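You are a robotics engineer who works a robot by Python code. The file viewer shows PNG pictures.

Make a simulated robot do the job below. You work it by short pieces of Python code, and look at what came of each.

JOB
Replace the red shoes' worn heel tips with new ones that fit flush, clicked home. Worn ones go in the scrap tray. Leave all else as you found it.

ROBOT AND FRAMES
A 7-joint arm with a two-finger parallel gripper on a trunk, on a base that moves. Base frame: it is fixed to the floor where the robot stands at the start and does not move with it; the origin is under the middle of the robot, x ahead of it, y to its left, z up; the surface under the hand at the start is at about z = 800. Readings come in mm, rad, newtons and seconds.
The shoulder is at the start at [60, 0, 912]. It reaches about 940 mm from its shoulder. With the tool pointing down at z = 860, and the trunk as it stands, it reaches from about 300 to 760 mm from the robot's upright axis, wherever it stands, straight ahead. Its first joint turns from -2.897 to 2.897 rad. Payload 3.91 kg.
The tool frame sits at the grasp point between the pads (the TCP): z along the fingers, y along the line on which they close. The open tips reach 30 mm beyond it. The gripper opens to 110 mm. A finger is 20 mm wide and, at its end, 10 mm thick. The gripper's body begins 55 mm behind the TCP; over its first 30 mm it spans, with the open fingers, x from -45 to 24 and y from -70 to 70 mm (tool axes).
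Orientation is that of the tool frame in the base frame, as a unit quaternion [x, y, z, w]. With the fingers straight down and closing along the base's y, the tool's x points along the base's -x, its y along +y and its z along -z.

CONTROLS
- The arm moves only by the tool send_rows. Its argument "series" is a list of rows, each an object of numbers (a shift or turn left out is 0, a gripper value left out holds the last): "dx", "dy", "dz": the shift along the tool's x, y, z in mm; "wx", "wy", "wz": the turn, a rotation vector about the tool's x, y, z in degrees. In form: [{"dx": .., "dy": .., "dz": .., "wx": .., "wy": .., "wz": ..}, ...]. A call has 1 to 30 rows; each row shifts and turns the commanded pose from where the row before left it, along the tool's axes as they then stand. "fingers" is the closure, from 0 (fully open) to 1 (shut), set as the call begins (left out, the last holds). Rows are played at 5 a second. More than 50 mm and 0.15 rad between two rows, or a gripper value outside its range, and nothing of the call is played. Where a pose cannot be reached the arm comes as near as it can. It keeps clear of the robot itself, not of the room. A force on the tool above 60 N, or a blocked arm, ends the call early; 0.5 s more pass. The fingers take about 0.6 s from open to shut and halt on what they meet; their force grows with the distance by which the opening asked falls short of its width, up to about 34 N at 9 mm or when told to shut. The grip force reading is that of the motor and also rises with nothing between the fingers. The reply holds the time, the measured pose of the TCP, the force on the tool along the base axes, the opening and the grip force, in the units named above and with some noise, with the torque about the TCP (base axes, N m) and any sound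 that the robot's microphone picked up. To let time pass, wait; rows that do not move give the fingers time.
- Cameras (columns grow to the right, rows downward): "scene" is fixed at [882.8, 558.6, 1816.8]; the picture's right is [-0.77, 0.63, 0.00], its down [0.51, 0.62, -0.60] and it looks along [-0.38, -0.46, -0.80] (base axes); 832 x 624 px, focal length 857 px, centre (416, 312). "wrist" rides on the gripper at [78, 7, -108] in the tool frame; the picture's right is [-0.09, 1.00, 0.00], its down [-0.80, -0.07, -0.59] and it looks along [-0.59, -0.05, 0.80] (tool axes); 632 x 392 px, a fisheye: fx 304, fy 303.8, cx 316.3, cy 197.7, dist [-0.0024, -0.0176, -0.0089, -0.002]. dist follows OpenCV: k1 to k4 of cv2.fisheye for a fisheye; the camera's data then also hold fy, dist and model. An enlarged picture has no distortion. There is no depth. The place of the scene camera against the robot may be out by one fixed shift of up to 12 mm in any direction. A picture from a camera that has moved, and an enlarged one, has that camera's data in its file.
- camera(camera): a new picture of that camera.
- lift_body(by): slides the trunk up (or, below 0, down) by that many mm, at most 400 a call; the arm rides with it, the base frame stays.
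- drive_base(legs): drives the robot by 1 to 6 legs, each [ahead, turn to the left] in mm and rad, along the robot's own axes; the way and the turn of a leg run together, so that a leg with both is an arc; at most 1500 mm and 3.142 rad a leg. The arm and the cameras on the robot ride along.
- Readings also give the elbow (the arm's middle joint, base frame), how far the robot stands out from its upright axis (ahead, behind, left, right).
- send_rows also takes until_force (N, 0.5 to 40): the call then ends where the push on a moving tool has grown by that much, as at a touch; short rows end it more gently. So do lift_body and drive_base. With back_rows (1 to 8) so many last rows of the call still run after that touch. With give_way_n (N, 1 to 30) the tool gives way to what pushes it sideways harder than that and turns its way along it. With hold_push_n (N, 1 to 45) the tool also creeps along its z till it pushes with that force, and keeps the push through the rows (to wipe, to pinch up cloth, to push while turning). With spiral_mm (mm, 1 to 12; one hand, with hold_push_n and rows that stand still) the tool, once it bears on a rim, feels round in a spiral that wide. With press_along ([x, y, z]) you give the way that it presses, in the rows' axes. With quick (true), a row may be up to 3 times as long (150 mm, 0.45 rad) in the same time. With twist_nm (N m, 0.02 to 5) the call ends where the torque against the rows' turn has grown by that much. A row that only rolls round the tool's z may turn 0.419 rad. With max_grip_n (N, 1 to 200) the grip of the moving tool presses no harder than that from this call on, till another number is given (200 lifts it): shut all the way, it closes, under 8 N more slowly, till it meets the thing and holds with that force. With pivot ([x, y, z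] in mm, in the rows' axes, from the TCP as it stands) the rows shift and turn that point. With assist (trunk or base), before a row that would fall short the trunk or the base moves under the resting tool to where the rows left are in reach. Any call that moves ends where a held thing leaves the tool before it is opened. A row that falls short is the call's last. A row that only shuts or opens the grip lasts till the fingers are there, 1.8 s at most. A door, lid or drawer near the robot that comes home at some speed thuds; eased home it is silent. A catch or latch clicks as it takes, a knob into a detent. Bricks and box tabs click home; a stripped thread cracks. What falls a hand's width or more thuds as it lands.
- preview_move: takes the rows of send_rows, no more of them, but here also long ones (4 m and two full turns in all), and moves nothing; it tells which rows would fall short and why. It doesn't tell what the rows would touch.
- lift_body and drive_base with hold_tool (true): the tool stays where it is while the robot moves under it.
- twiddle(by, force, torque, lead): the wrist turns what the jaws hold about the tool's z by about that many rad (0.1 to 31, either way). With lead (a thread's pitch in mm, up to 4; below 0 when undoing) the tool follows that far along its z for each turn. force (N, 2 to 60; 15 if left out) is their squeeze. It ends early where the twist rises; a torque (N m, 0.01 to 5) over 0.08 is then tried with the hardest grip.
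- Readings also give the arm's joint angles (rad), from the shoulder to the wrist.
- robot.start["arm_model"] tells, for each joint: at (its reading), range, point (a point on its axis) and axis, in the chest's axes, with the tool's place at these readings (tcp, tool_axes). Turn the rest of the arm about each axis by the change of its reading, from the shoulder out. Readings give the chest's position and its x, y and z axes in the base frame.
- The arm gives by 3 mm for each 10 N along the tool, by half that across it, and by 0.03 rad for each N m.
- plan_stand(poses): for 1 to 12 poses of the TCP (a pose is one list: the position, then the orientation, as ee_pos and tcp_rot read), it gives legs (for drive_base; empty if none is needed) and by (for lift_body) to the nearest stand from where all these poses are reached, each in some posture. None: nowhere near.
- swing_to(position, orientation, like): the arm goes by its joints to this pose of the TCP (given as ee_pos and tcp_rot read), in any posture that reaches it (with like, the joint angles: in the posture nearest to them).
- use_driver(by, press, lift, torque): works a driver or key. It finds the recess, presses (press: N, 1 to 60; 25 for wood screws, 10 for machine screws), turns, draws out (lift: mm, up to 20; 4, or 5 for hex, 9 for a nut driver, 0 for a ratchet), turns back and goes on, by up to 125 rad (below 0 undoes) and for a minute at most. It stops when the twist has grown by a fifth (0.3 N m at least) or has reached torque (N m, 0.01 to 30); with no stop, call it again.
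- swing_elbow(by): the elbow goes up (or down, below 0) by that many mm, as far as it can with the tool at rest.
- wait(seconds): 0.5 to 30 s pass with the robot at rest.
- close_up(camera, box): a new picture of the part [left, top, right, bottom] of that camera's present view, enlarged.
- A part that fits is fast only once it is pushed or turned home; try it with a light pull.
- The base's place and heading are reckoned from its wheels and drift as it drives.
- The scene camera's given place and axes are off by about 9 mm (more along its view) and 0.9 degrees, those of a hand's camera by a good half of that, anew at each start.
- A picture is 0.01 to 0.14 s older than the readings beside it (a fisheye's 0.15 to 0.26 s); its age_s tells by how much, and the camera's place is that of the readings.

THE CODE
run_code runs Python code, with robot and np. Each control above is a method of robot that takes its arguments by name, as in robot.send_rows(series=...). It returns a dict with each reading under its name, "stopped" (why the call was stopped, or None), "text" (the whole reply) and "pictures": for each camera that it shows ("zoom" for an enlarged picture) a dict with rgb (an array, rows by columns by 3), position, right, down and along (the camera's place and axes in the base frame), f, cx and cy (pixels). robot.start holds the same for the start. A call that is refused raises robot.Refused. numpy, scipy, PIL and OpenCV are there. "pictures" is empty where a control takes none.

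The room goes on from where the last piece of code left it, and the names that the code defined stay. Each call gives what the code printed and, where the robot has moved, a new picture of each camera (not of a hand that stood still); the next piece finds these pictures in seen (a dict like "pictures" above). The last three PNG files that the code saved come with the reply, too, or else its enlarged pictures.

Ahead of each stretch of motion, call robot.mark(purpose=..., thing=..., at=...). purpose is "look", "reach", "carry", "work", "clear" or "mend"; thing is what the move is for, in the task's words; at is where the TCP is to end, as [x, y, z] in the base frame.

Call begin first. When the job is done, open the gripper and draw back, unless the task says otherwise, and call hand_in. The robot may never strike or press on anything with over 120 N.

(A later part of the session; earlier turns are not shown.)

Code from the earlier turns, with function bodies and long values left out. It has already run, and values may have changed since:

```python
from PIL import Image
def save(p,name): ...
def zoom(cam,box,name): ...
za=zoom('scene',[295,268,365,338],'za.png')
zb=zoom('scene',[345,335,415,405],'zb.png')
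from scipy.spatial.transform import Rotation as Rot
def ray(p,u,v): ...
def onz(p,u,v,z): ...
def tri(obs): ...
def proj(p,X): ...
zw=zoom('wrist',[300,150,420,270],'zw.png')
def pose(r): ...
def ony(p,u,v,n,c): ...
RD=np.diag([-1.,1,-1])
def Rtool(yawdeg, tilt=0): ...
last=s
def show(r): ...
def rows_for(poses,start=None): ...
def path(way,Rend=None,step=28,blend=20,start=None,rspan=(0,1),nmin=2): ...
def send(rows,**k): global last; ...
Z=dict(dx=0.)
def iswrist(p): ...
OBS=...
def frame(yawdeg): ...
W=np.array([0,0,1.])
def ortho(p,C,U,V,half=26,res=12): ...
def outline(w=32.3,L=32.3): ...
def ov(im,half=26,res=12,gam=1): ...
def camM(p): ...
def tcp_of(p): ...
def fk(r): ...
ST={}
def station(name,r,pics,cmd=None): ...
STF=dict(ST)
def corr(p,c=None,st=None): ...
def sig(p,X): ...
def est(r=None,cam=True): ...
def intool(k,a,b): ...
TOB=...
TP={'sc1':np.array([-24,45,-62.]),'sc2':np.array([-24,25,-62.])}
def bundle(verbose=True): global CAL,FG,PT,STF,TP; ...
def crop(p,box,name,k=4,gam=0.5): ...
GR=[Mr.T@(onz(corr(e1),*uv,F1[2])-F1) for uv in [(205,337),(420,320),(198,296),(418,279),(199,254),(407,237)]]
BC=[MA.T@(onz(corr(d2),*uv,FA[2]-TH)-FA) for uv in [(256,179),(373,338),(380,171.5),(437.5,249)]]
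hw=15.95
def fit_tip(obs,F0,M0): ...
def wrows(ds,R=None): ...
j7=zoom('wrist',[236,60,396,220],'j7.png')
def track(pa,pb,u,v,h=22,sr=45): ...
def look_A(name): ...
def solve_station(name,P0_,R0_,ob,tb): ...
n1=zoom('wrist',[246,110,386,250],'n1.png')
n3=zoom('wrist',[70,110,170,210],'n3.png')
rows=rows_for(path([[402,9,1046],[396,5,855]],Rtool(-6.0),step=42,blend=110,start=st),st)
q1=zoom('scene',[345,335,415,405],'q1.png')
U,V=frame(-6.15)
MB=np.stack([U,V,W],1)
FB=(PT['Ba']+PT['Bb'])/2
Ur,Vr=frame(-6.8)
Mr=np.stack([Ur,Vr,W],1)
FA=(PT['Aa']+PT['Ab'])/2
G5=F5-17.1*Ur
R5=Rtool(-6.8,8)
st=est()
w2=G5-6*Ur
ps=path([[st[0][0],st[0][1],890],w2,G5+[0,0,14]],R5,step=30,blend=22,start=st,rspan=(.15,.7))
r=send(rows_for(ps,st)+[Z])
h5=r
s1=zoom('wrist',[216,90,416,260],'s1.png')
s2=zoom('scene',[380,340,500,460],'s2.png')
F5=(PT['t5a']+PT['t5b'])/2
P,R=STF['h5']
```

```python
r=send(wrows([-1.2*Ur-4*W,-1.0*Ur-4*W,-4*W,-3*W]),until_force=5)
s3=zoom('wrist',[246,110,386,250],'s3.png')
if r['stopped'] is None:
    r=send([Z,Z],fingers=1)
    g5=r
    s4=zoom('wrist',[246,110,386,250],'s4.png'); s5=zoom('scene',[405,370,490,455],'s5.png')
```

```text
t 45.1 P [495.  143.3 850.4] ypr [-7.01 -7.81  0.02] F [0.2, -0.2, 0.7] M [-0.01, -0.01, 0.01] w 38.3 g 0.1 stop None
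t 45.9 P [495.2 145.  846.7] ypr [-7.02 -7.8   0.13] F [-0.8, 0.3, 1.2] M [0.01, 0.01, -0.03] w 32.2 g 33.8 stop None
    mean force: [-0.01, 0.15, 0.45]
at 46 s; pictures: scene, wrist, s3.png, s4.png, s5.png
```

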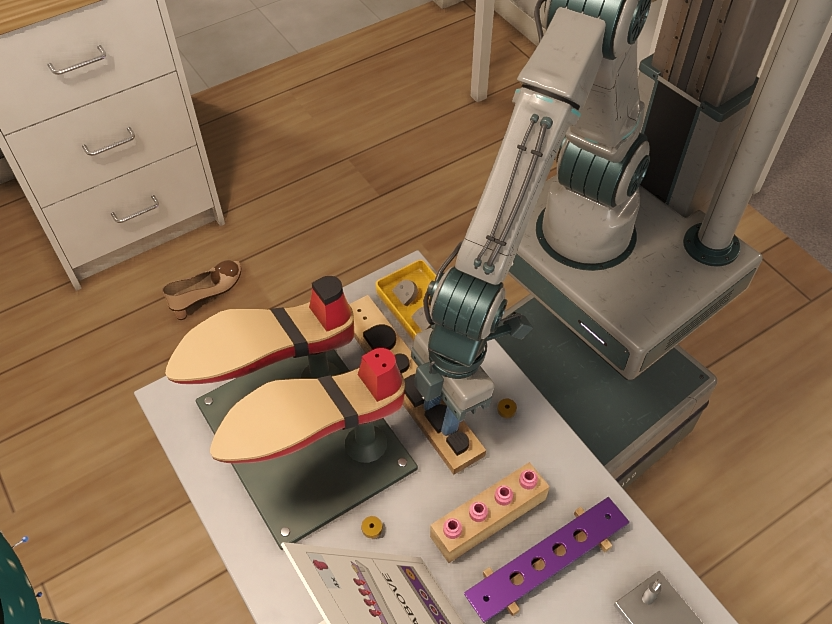

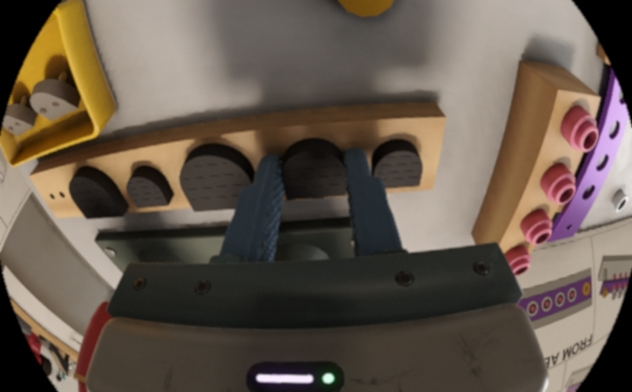

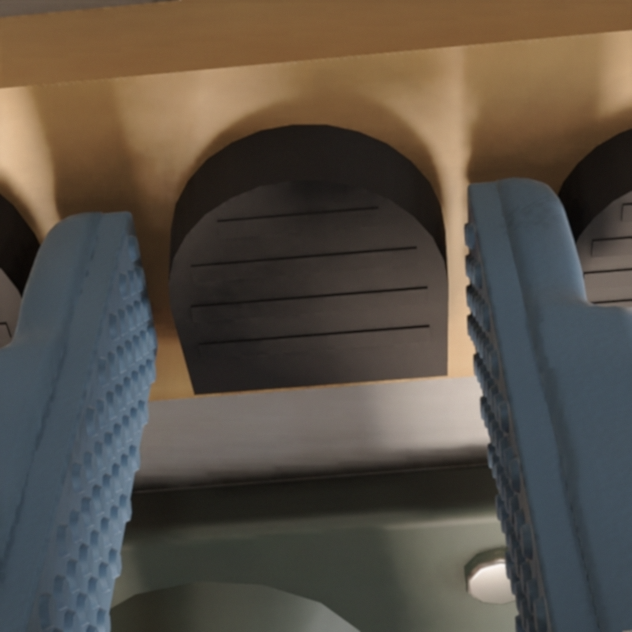

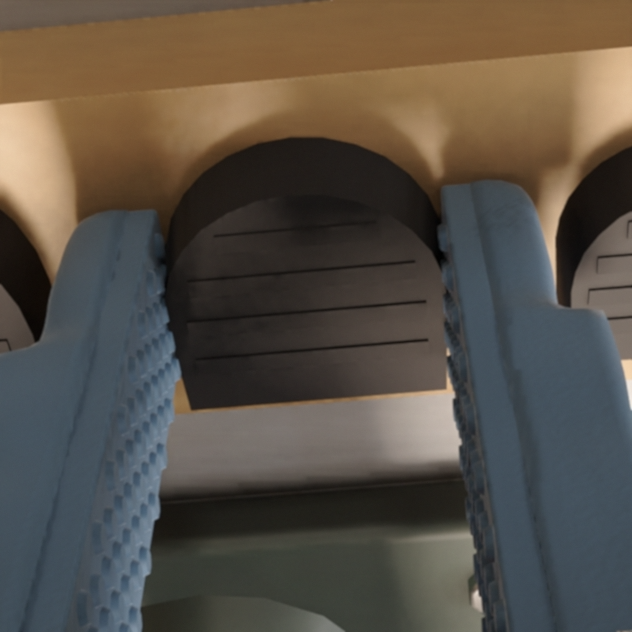

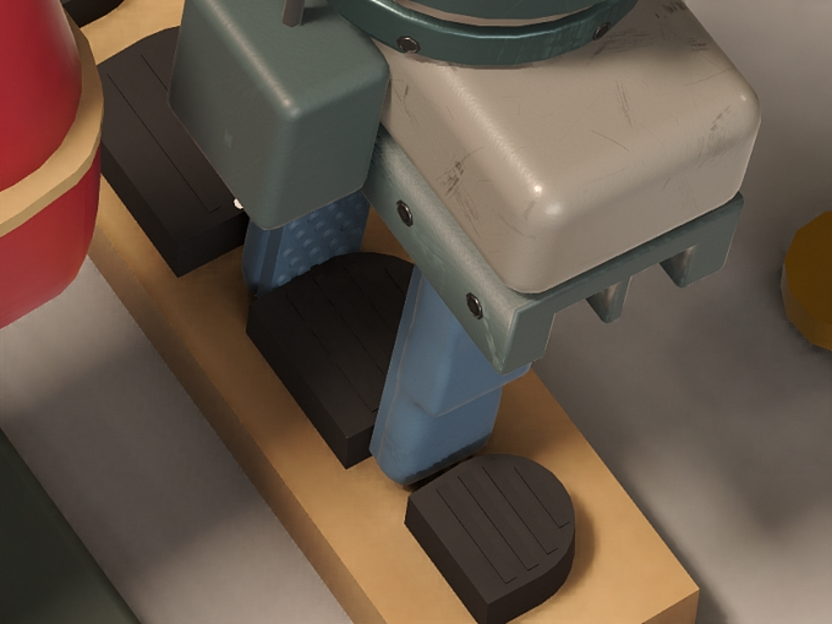

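```python
P0_,R0_=station('g5',g5,[s4]); del ST['g5']
P,R=solve_station('g5',P0_,R0_,[(s4,PT['t5a'],(191,410)),(s4,PT['t5b'],(446,389))],[(s5,TP['sc1'],(475,305)),(s5,TP['sc2'],(405,213))])
obs=[(s4,(0,-hw,0),(191,410)),(s4,(0,hw,0),(446,389)),(s5,(0,-hw,0),(249,307)),(s5,(0,hw,0),(345,438)),(s5,BC[0],(246,333)),(s5,BC[1],(346,469))]
obs+=[(s4,m,uv) for m,uv in zip(GR,[(195,359),(428,340),(187,321),(426,302),(188,281),(415,261)])]
Fn,Mn=fit_tip(obs,F5,Mr)
tF=R.T@(Fn-P); tM=R.T@Mn
print('fingertip centre from tip front',Mn.T@(P+30*R[:,2]-Fn))
FB=(PT['Ba']+PT['Bb'])/2
print([MB.T@(onz(corr(q1),*uv,PT['Ba_'][2])-FB) for uv in [(258,191),(390,371),(390,183.5),(454.5,270)]])
Rt=MB@tM.T; Pt=FB-Rt@tF; print(Pt,Rot.from_matrix(Rt@RD).as_euler('ZYX',degrees=True))
```

```text
g5 [494.31 144.62 848.92] [ 0.22 -0.09  0.61  0.39  0.01 -0.01] rms 1.2513117632931456
offset uvz [-0.38 -0.21  0.46] roll,pitch,yaw [-0.2  -0.09 -0.17] sd [0.08 0.06 0.15 0.34 0.54 0.23] rms 0.5985048796738307
pin ends [array([-0.38, -0.23, -8.54]), array([-0.33, -0.23, -8.59])]
fingertip centre from tip front [-13.71   0.07  -8.93]
[array([  0.32, -16.57, -10.9 ]), array([  0.31,  16.29, -10.9 ]), array([-14.68,  -8.19, -10.9 ]), array([-14.68,   7.75, -10.9 ])]
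[ 560.77  110.5  1016.08] [-6.29 -7.66  0.7 ]
at 46 s; pictures: none, as the robot has not moved
```

```python
st=est(); print(st[0])
Rt=Rtool(-6.25,7.75)@Rot.from_euler('x',-0.3,degrees=True).as_matrix(); Pt=FB-Rt@tF; print(Pt,Rot.from_matrix(Rt@RD).as_euler('ZYX',degrees=True))
robot.mark(purpose='carry',thing='new heel tip to the second red shoe',at=Pt.tolist())
ps=[(st[0]+[0,0,d],st[1]) for d in (2,6,13)]
ps+=path([[st[0][0],st[0][1],1050],[Pt[0],Pt[1],1050],Pt+[0,0,14.5]],Rt,step=36,blend=45,start=ps[-1],rspan=(0.15,0.85))[1:]
r=send(rows_for(ps,st)+[Z,Z,Z])
iB=r
t1=zoom('wrist',[246,110,386,250],'t1.png'); t2=zoom('scene',[335,315,420,400],'t2.png'); t3=robot.close_up(camera='wrist',box=[70,110,170,210])['pictures']['zoom']; t4=robot.close_up(camera='wrist',box=[270,0,420,120])['pictures']['zoom']
Image.fromarray(np.hstack([t3['rgb'],t4['rgb']])).save('t3.png')
```

```text
[494.09 144.71 848.31]
[ 560.76  110.65 1016.05] [-6.25 -7.75  0.3 ]
t 49.2 P [ 560.5  112.3 1030.9] ypr [-6.44 -7.93 -0.01] F [-0.7, -0.6, -0.9] M [0.03, 0.02, -0.06] w 32.2 g 33.3 stop None
    mean force: [-0.14, -0.02, -0.23]
at 49 s; pictures: scene, wrist, t1.png, t2.png, t3.png
```

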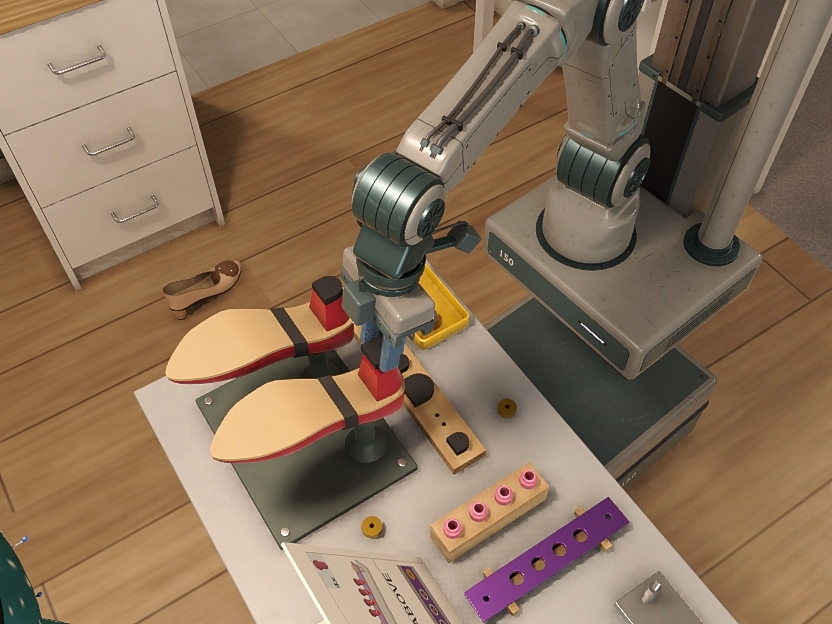

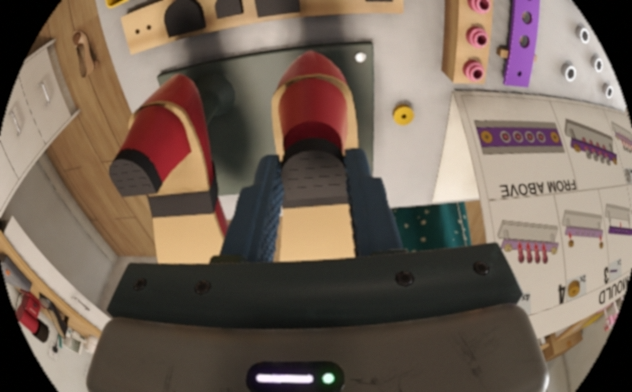

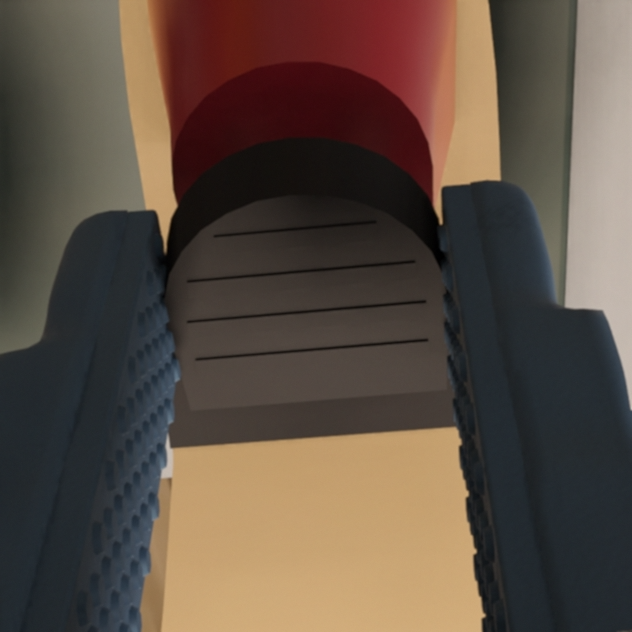

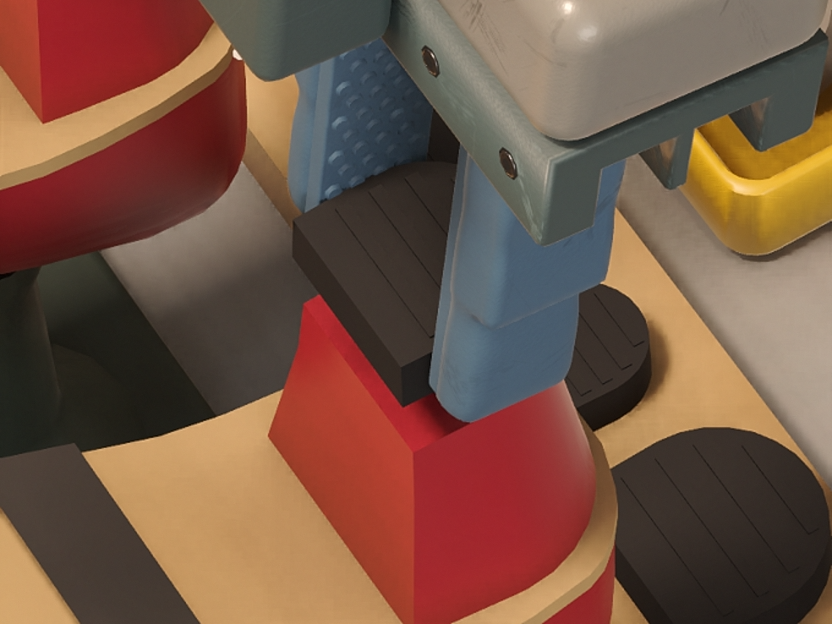

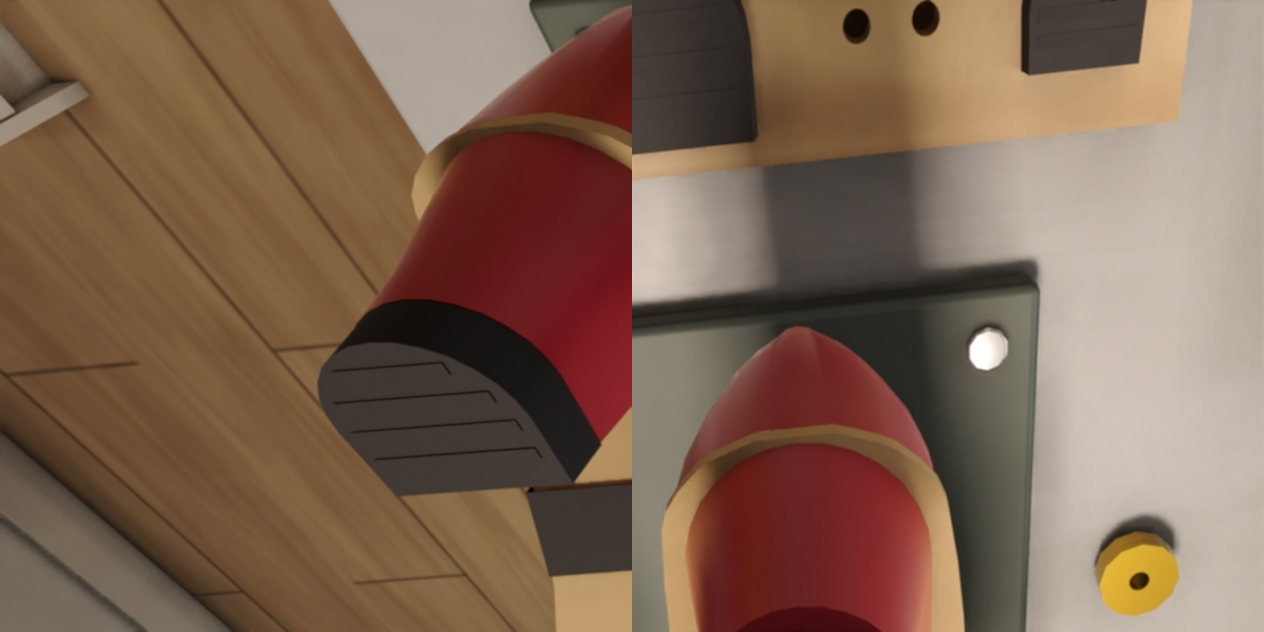

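```python
P0_,R0_=station('iB',iB,[t1,t3,t4]); del ST['iB']
NA=[onz(corr(n3),*uv,PT['Aa'][2]) for uv in [(337,541),(526,527)]]
apB=onz(corr(n1),300,96,PT['Ba_'][2])
P,R=solve_station('iB',P0_,R0_,[(t3,NA[0],(397,495)),(t3,NA[1],(573,483)),(t4,PT['screwB'],(356.5,349)),(t4,PT['rack2'],(547,121)),(t4,PT['t6b'],(507,63)),(t1,apB,(301,62))],[(t2,TP['sc1'],(508.5,162)),(t2,TP['sc2'],(431,61))])
obs=[(t1,(0,-hw,0),(191,410)),(t1,(0,hw,0),(446,389)),(t2,(0,-hw,0),(293,219)),(t2,(0,hw,0),(401,367)),(t2,BC[0],(293,257)),(t2,BC[1],(404,406))]
obs+=[(t1,m,uv) for m,uv in zip(GR,[(195,359),(428,340),(187,321),(426,302),(188,281),(415,261)])]
Fn,Mn=fit_tip(obs,FB,MB)
tF=R.T@(Fn-P); tM=R.T@Mn
```

```text
iB [ 562.14  110.7  1030.5 ] [ 0.66 -1.   -0.73  0.08  0.05  0.03] rms 0.7176349808351894
offset uvz [ 1.3   0.14 14.5 ] roll,pitch,yaw [-0.44  0.08  0.01] sd [0.08 0.06 0.14 0.32 0.51 0.22] rms 0.34353913428813876
pin ends [array([ 1.28, -0.01,  5.58]), array([ 1.27, -0.01,  5.46])]
at 49 s; pictures: none, as the robot has not moved
```

```python
robot.mark(purpose='work',thing='new heel tip into the second red shoe (press home)',at=Pt.tolist())
r=send(wrows([-1.0*U-1.0*W,-0.4*U-1.5*W]))
pa=(pose(last)[1].T@(-W)).tolist()
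r=send([Z]*3,hold_push_n=30,spiral_mm=3,press_along=pa)
u1=zoom('scene',[335,315,420,400],'u1.png'); u2=zoom('wrist',[246,110,386,250],'u2.png')
```

```text
t 49.8 P [ 561.9  111.8 1028.9] ypr [-6.44 -7.93 -0.01] F [0.5, -0.2, 0.7] M [0.03, 0.04, 0.0] w 32.2 g 34.8 stop None
t 53.3 P [ 560.8  110.5 1017.1] ypr [-6.7  -9.06  0.3 ] F [-3.8, -0.7, 2.9] M [0.0, 0.04, 0.08] w 32.4 g 34.4 stop stopped in row 3: it sank and bears again, or is held from two sides; the commanded pose is now the measured one
    mean force: [0.66, 0.09, 10.89]
    the tool went since the first touch: [-0.4, 0.0, -7.5]
    heard: snap
    stopped in row 3: it sank and bears again, or is held from two sides; the commanded pose is now the measured one
at 53 s; pictures: scene, wrist, u1.png, u2.png
```

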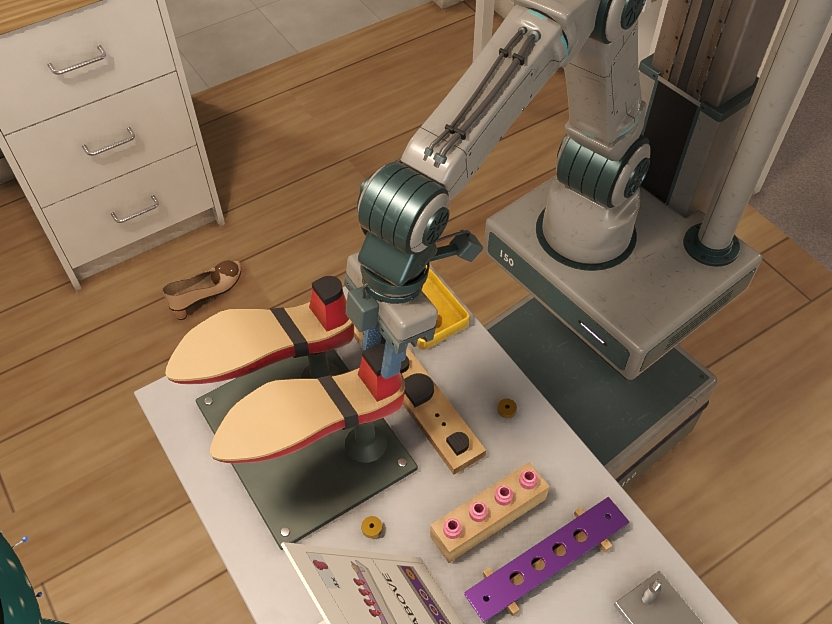

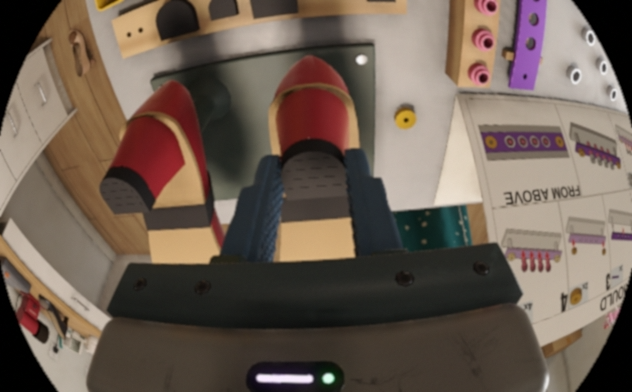

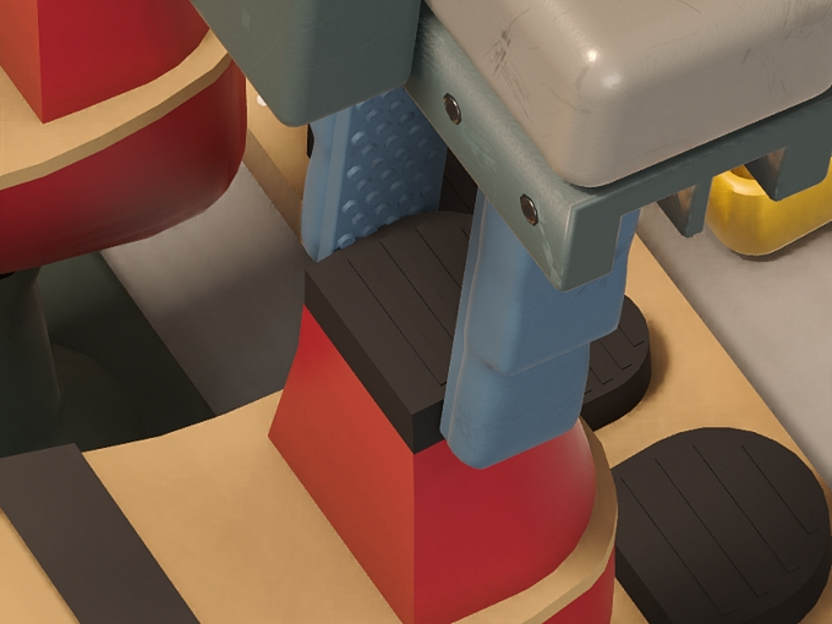

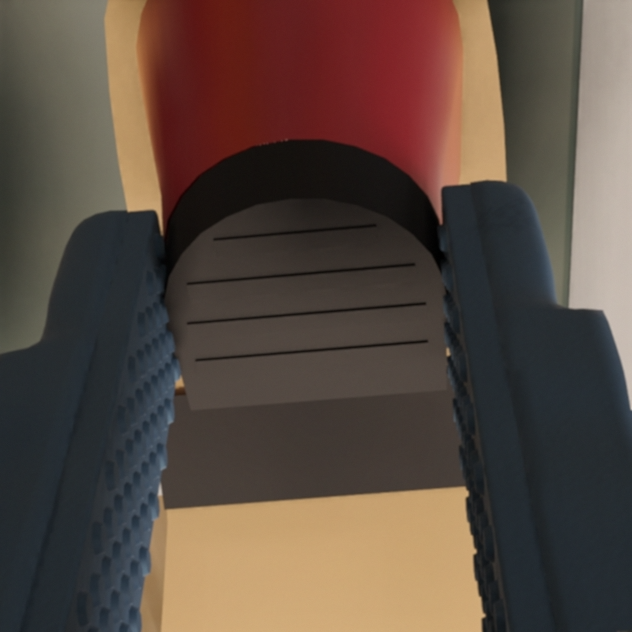

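```python
robot.mark(purpose='work',thing='new heel tip on the second red shoe (light pull to check)',at=[560.8,110.5,1017])
r=send(wrows([0.9*W]*3)+[Z,Z],until_force=9)
u3=zoom('scene',[335,315,420,400],'u3.png')
print(track(u1,u3,305,267,h=10),track(u1,u3,412,412,h=10))
```

```text
t 54.5 P [ 560.9  110.5 1017.1] ypr [-6.58 -8.72  0.27] F [-4.1, -0.1, -3.0] M [0.03, 0.08, 0.04] w 32.4 g 34.0 stop None
    mean force: [-3.67, -0.67, -3.59]
(304.7004696428776, 267.43847531080246) (412.05945521965623, 412.37620133161545)
at 55 s; pictures: scene, wrist, u3.png
```

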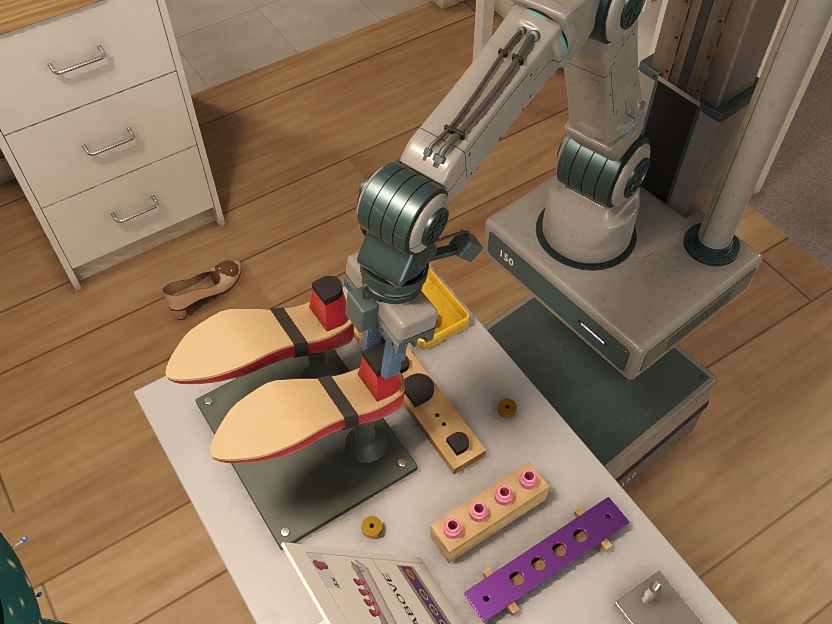

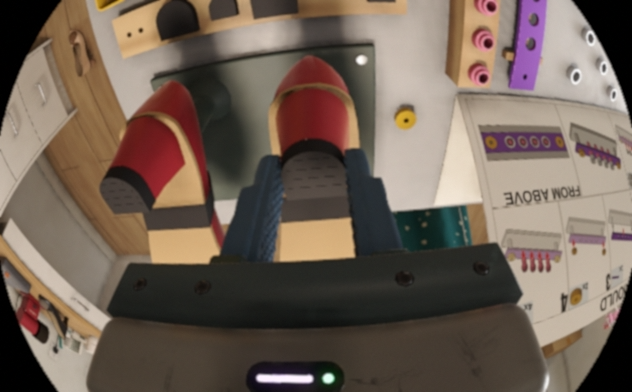

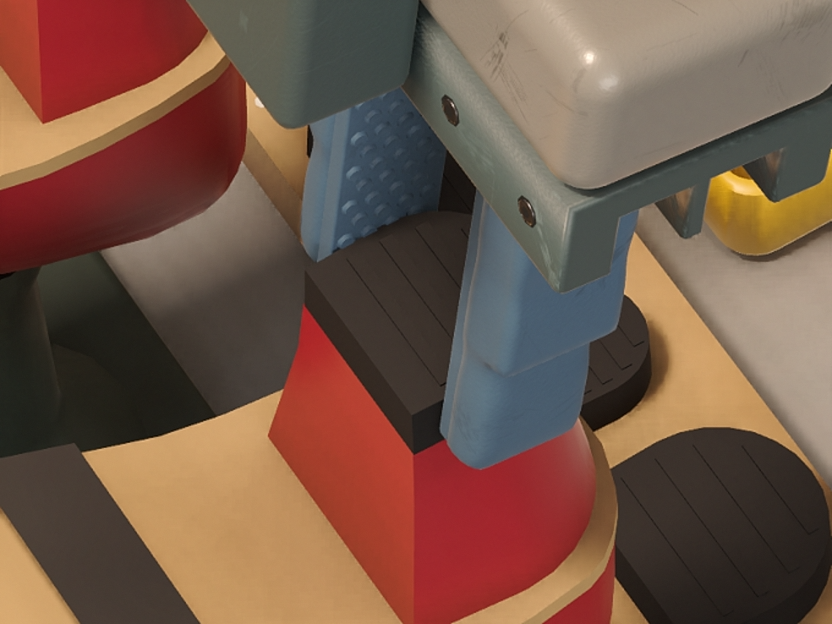

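```python
robot.mark(purpose='clear',thing='new heel tip on the second red shoe',at=[495,95,1135])
r=send([Z],fingers=0)
st=est()
r=send(rows_for(path([st[0]+[-4,0,55],[495,95,1135]],Rtool(-6.3),step=30,blend=30,start=st,rspan=(.3,1)),st)+[Z])
v1=robot.close_up(camera='scene',box=[295,268,365,338])['pictures']['zoom']; v2=robot.close_up(camera='scene',box=[345,335,415,405])['pictures']['zoom']
Image.fromarray(np.vstack([np.hstack([za['rgb'][40:420,180:680],zb['rgb'][40:420,180:680]]),np.hstack([v1['rgb'][40:420,180:680],v2['rgb'][40:420,180:680]])])).save('v1.png')
v3=zoom('scene',[300,240,540,480],'v3.png')
```

```text
t 55.8 P [ 561.   110.7 1017.1] ypr [-6.57 -8.84  0.16] F [0.3, -0.2, 0.3] M [0.02, -0.03, 0.04] w 110.0 g 0.0 stop None
    mean force: [-0.15, 0.0, -0.27]
t 57.7 P [ 495.4   95.8 1135.6] ypr [-6.42 -0.33  0.25] F [0.6, -0.2, -1.2] M [-0.02, -0.01, 0.01] w 110.0 g 0.0 stop None
at 58 s; pictures: scene, wrist, v1.png, v3.png
```

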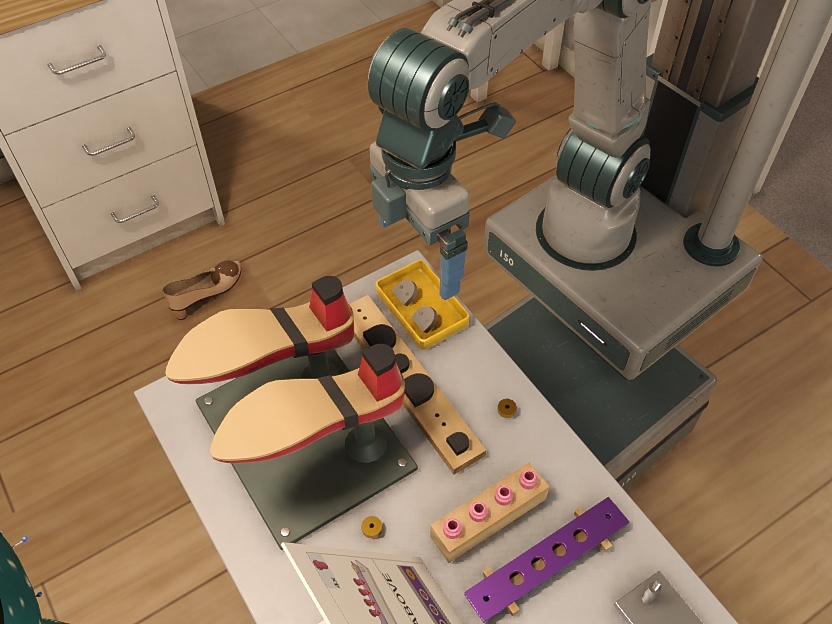

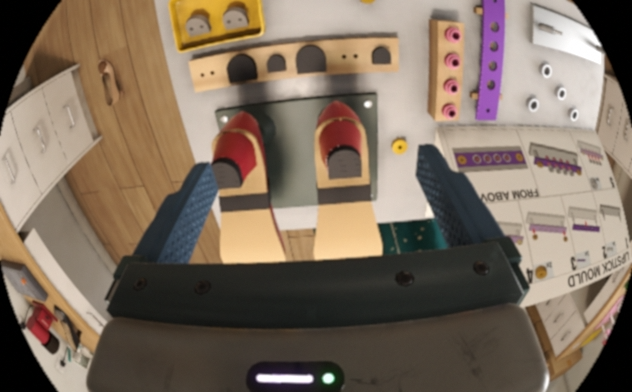

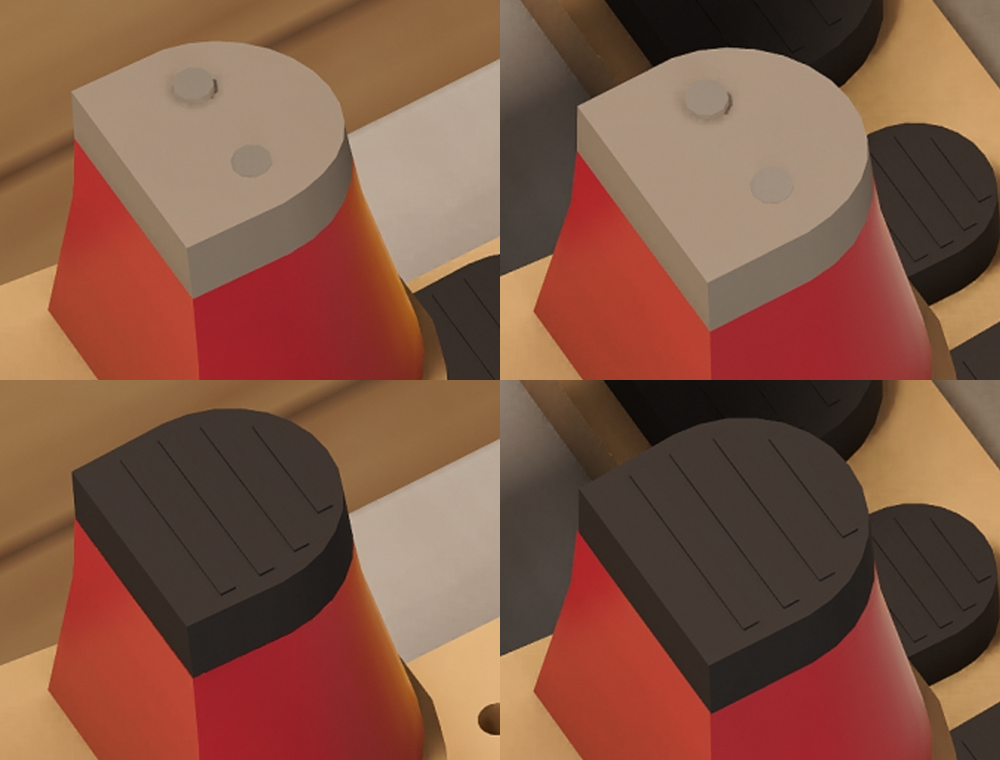

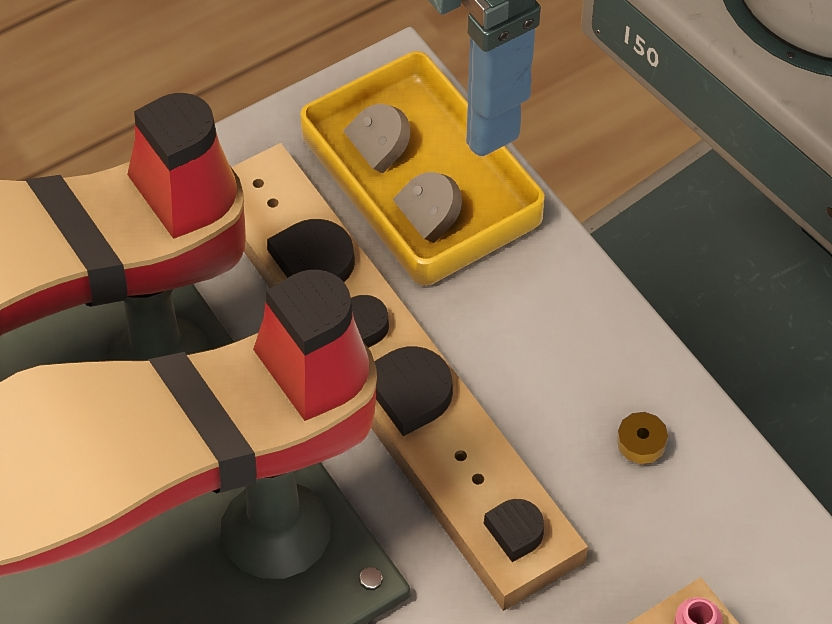

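Request:
hand_in()

```text
Handed in.
```

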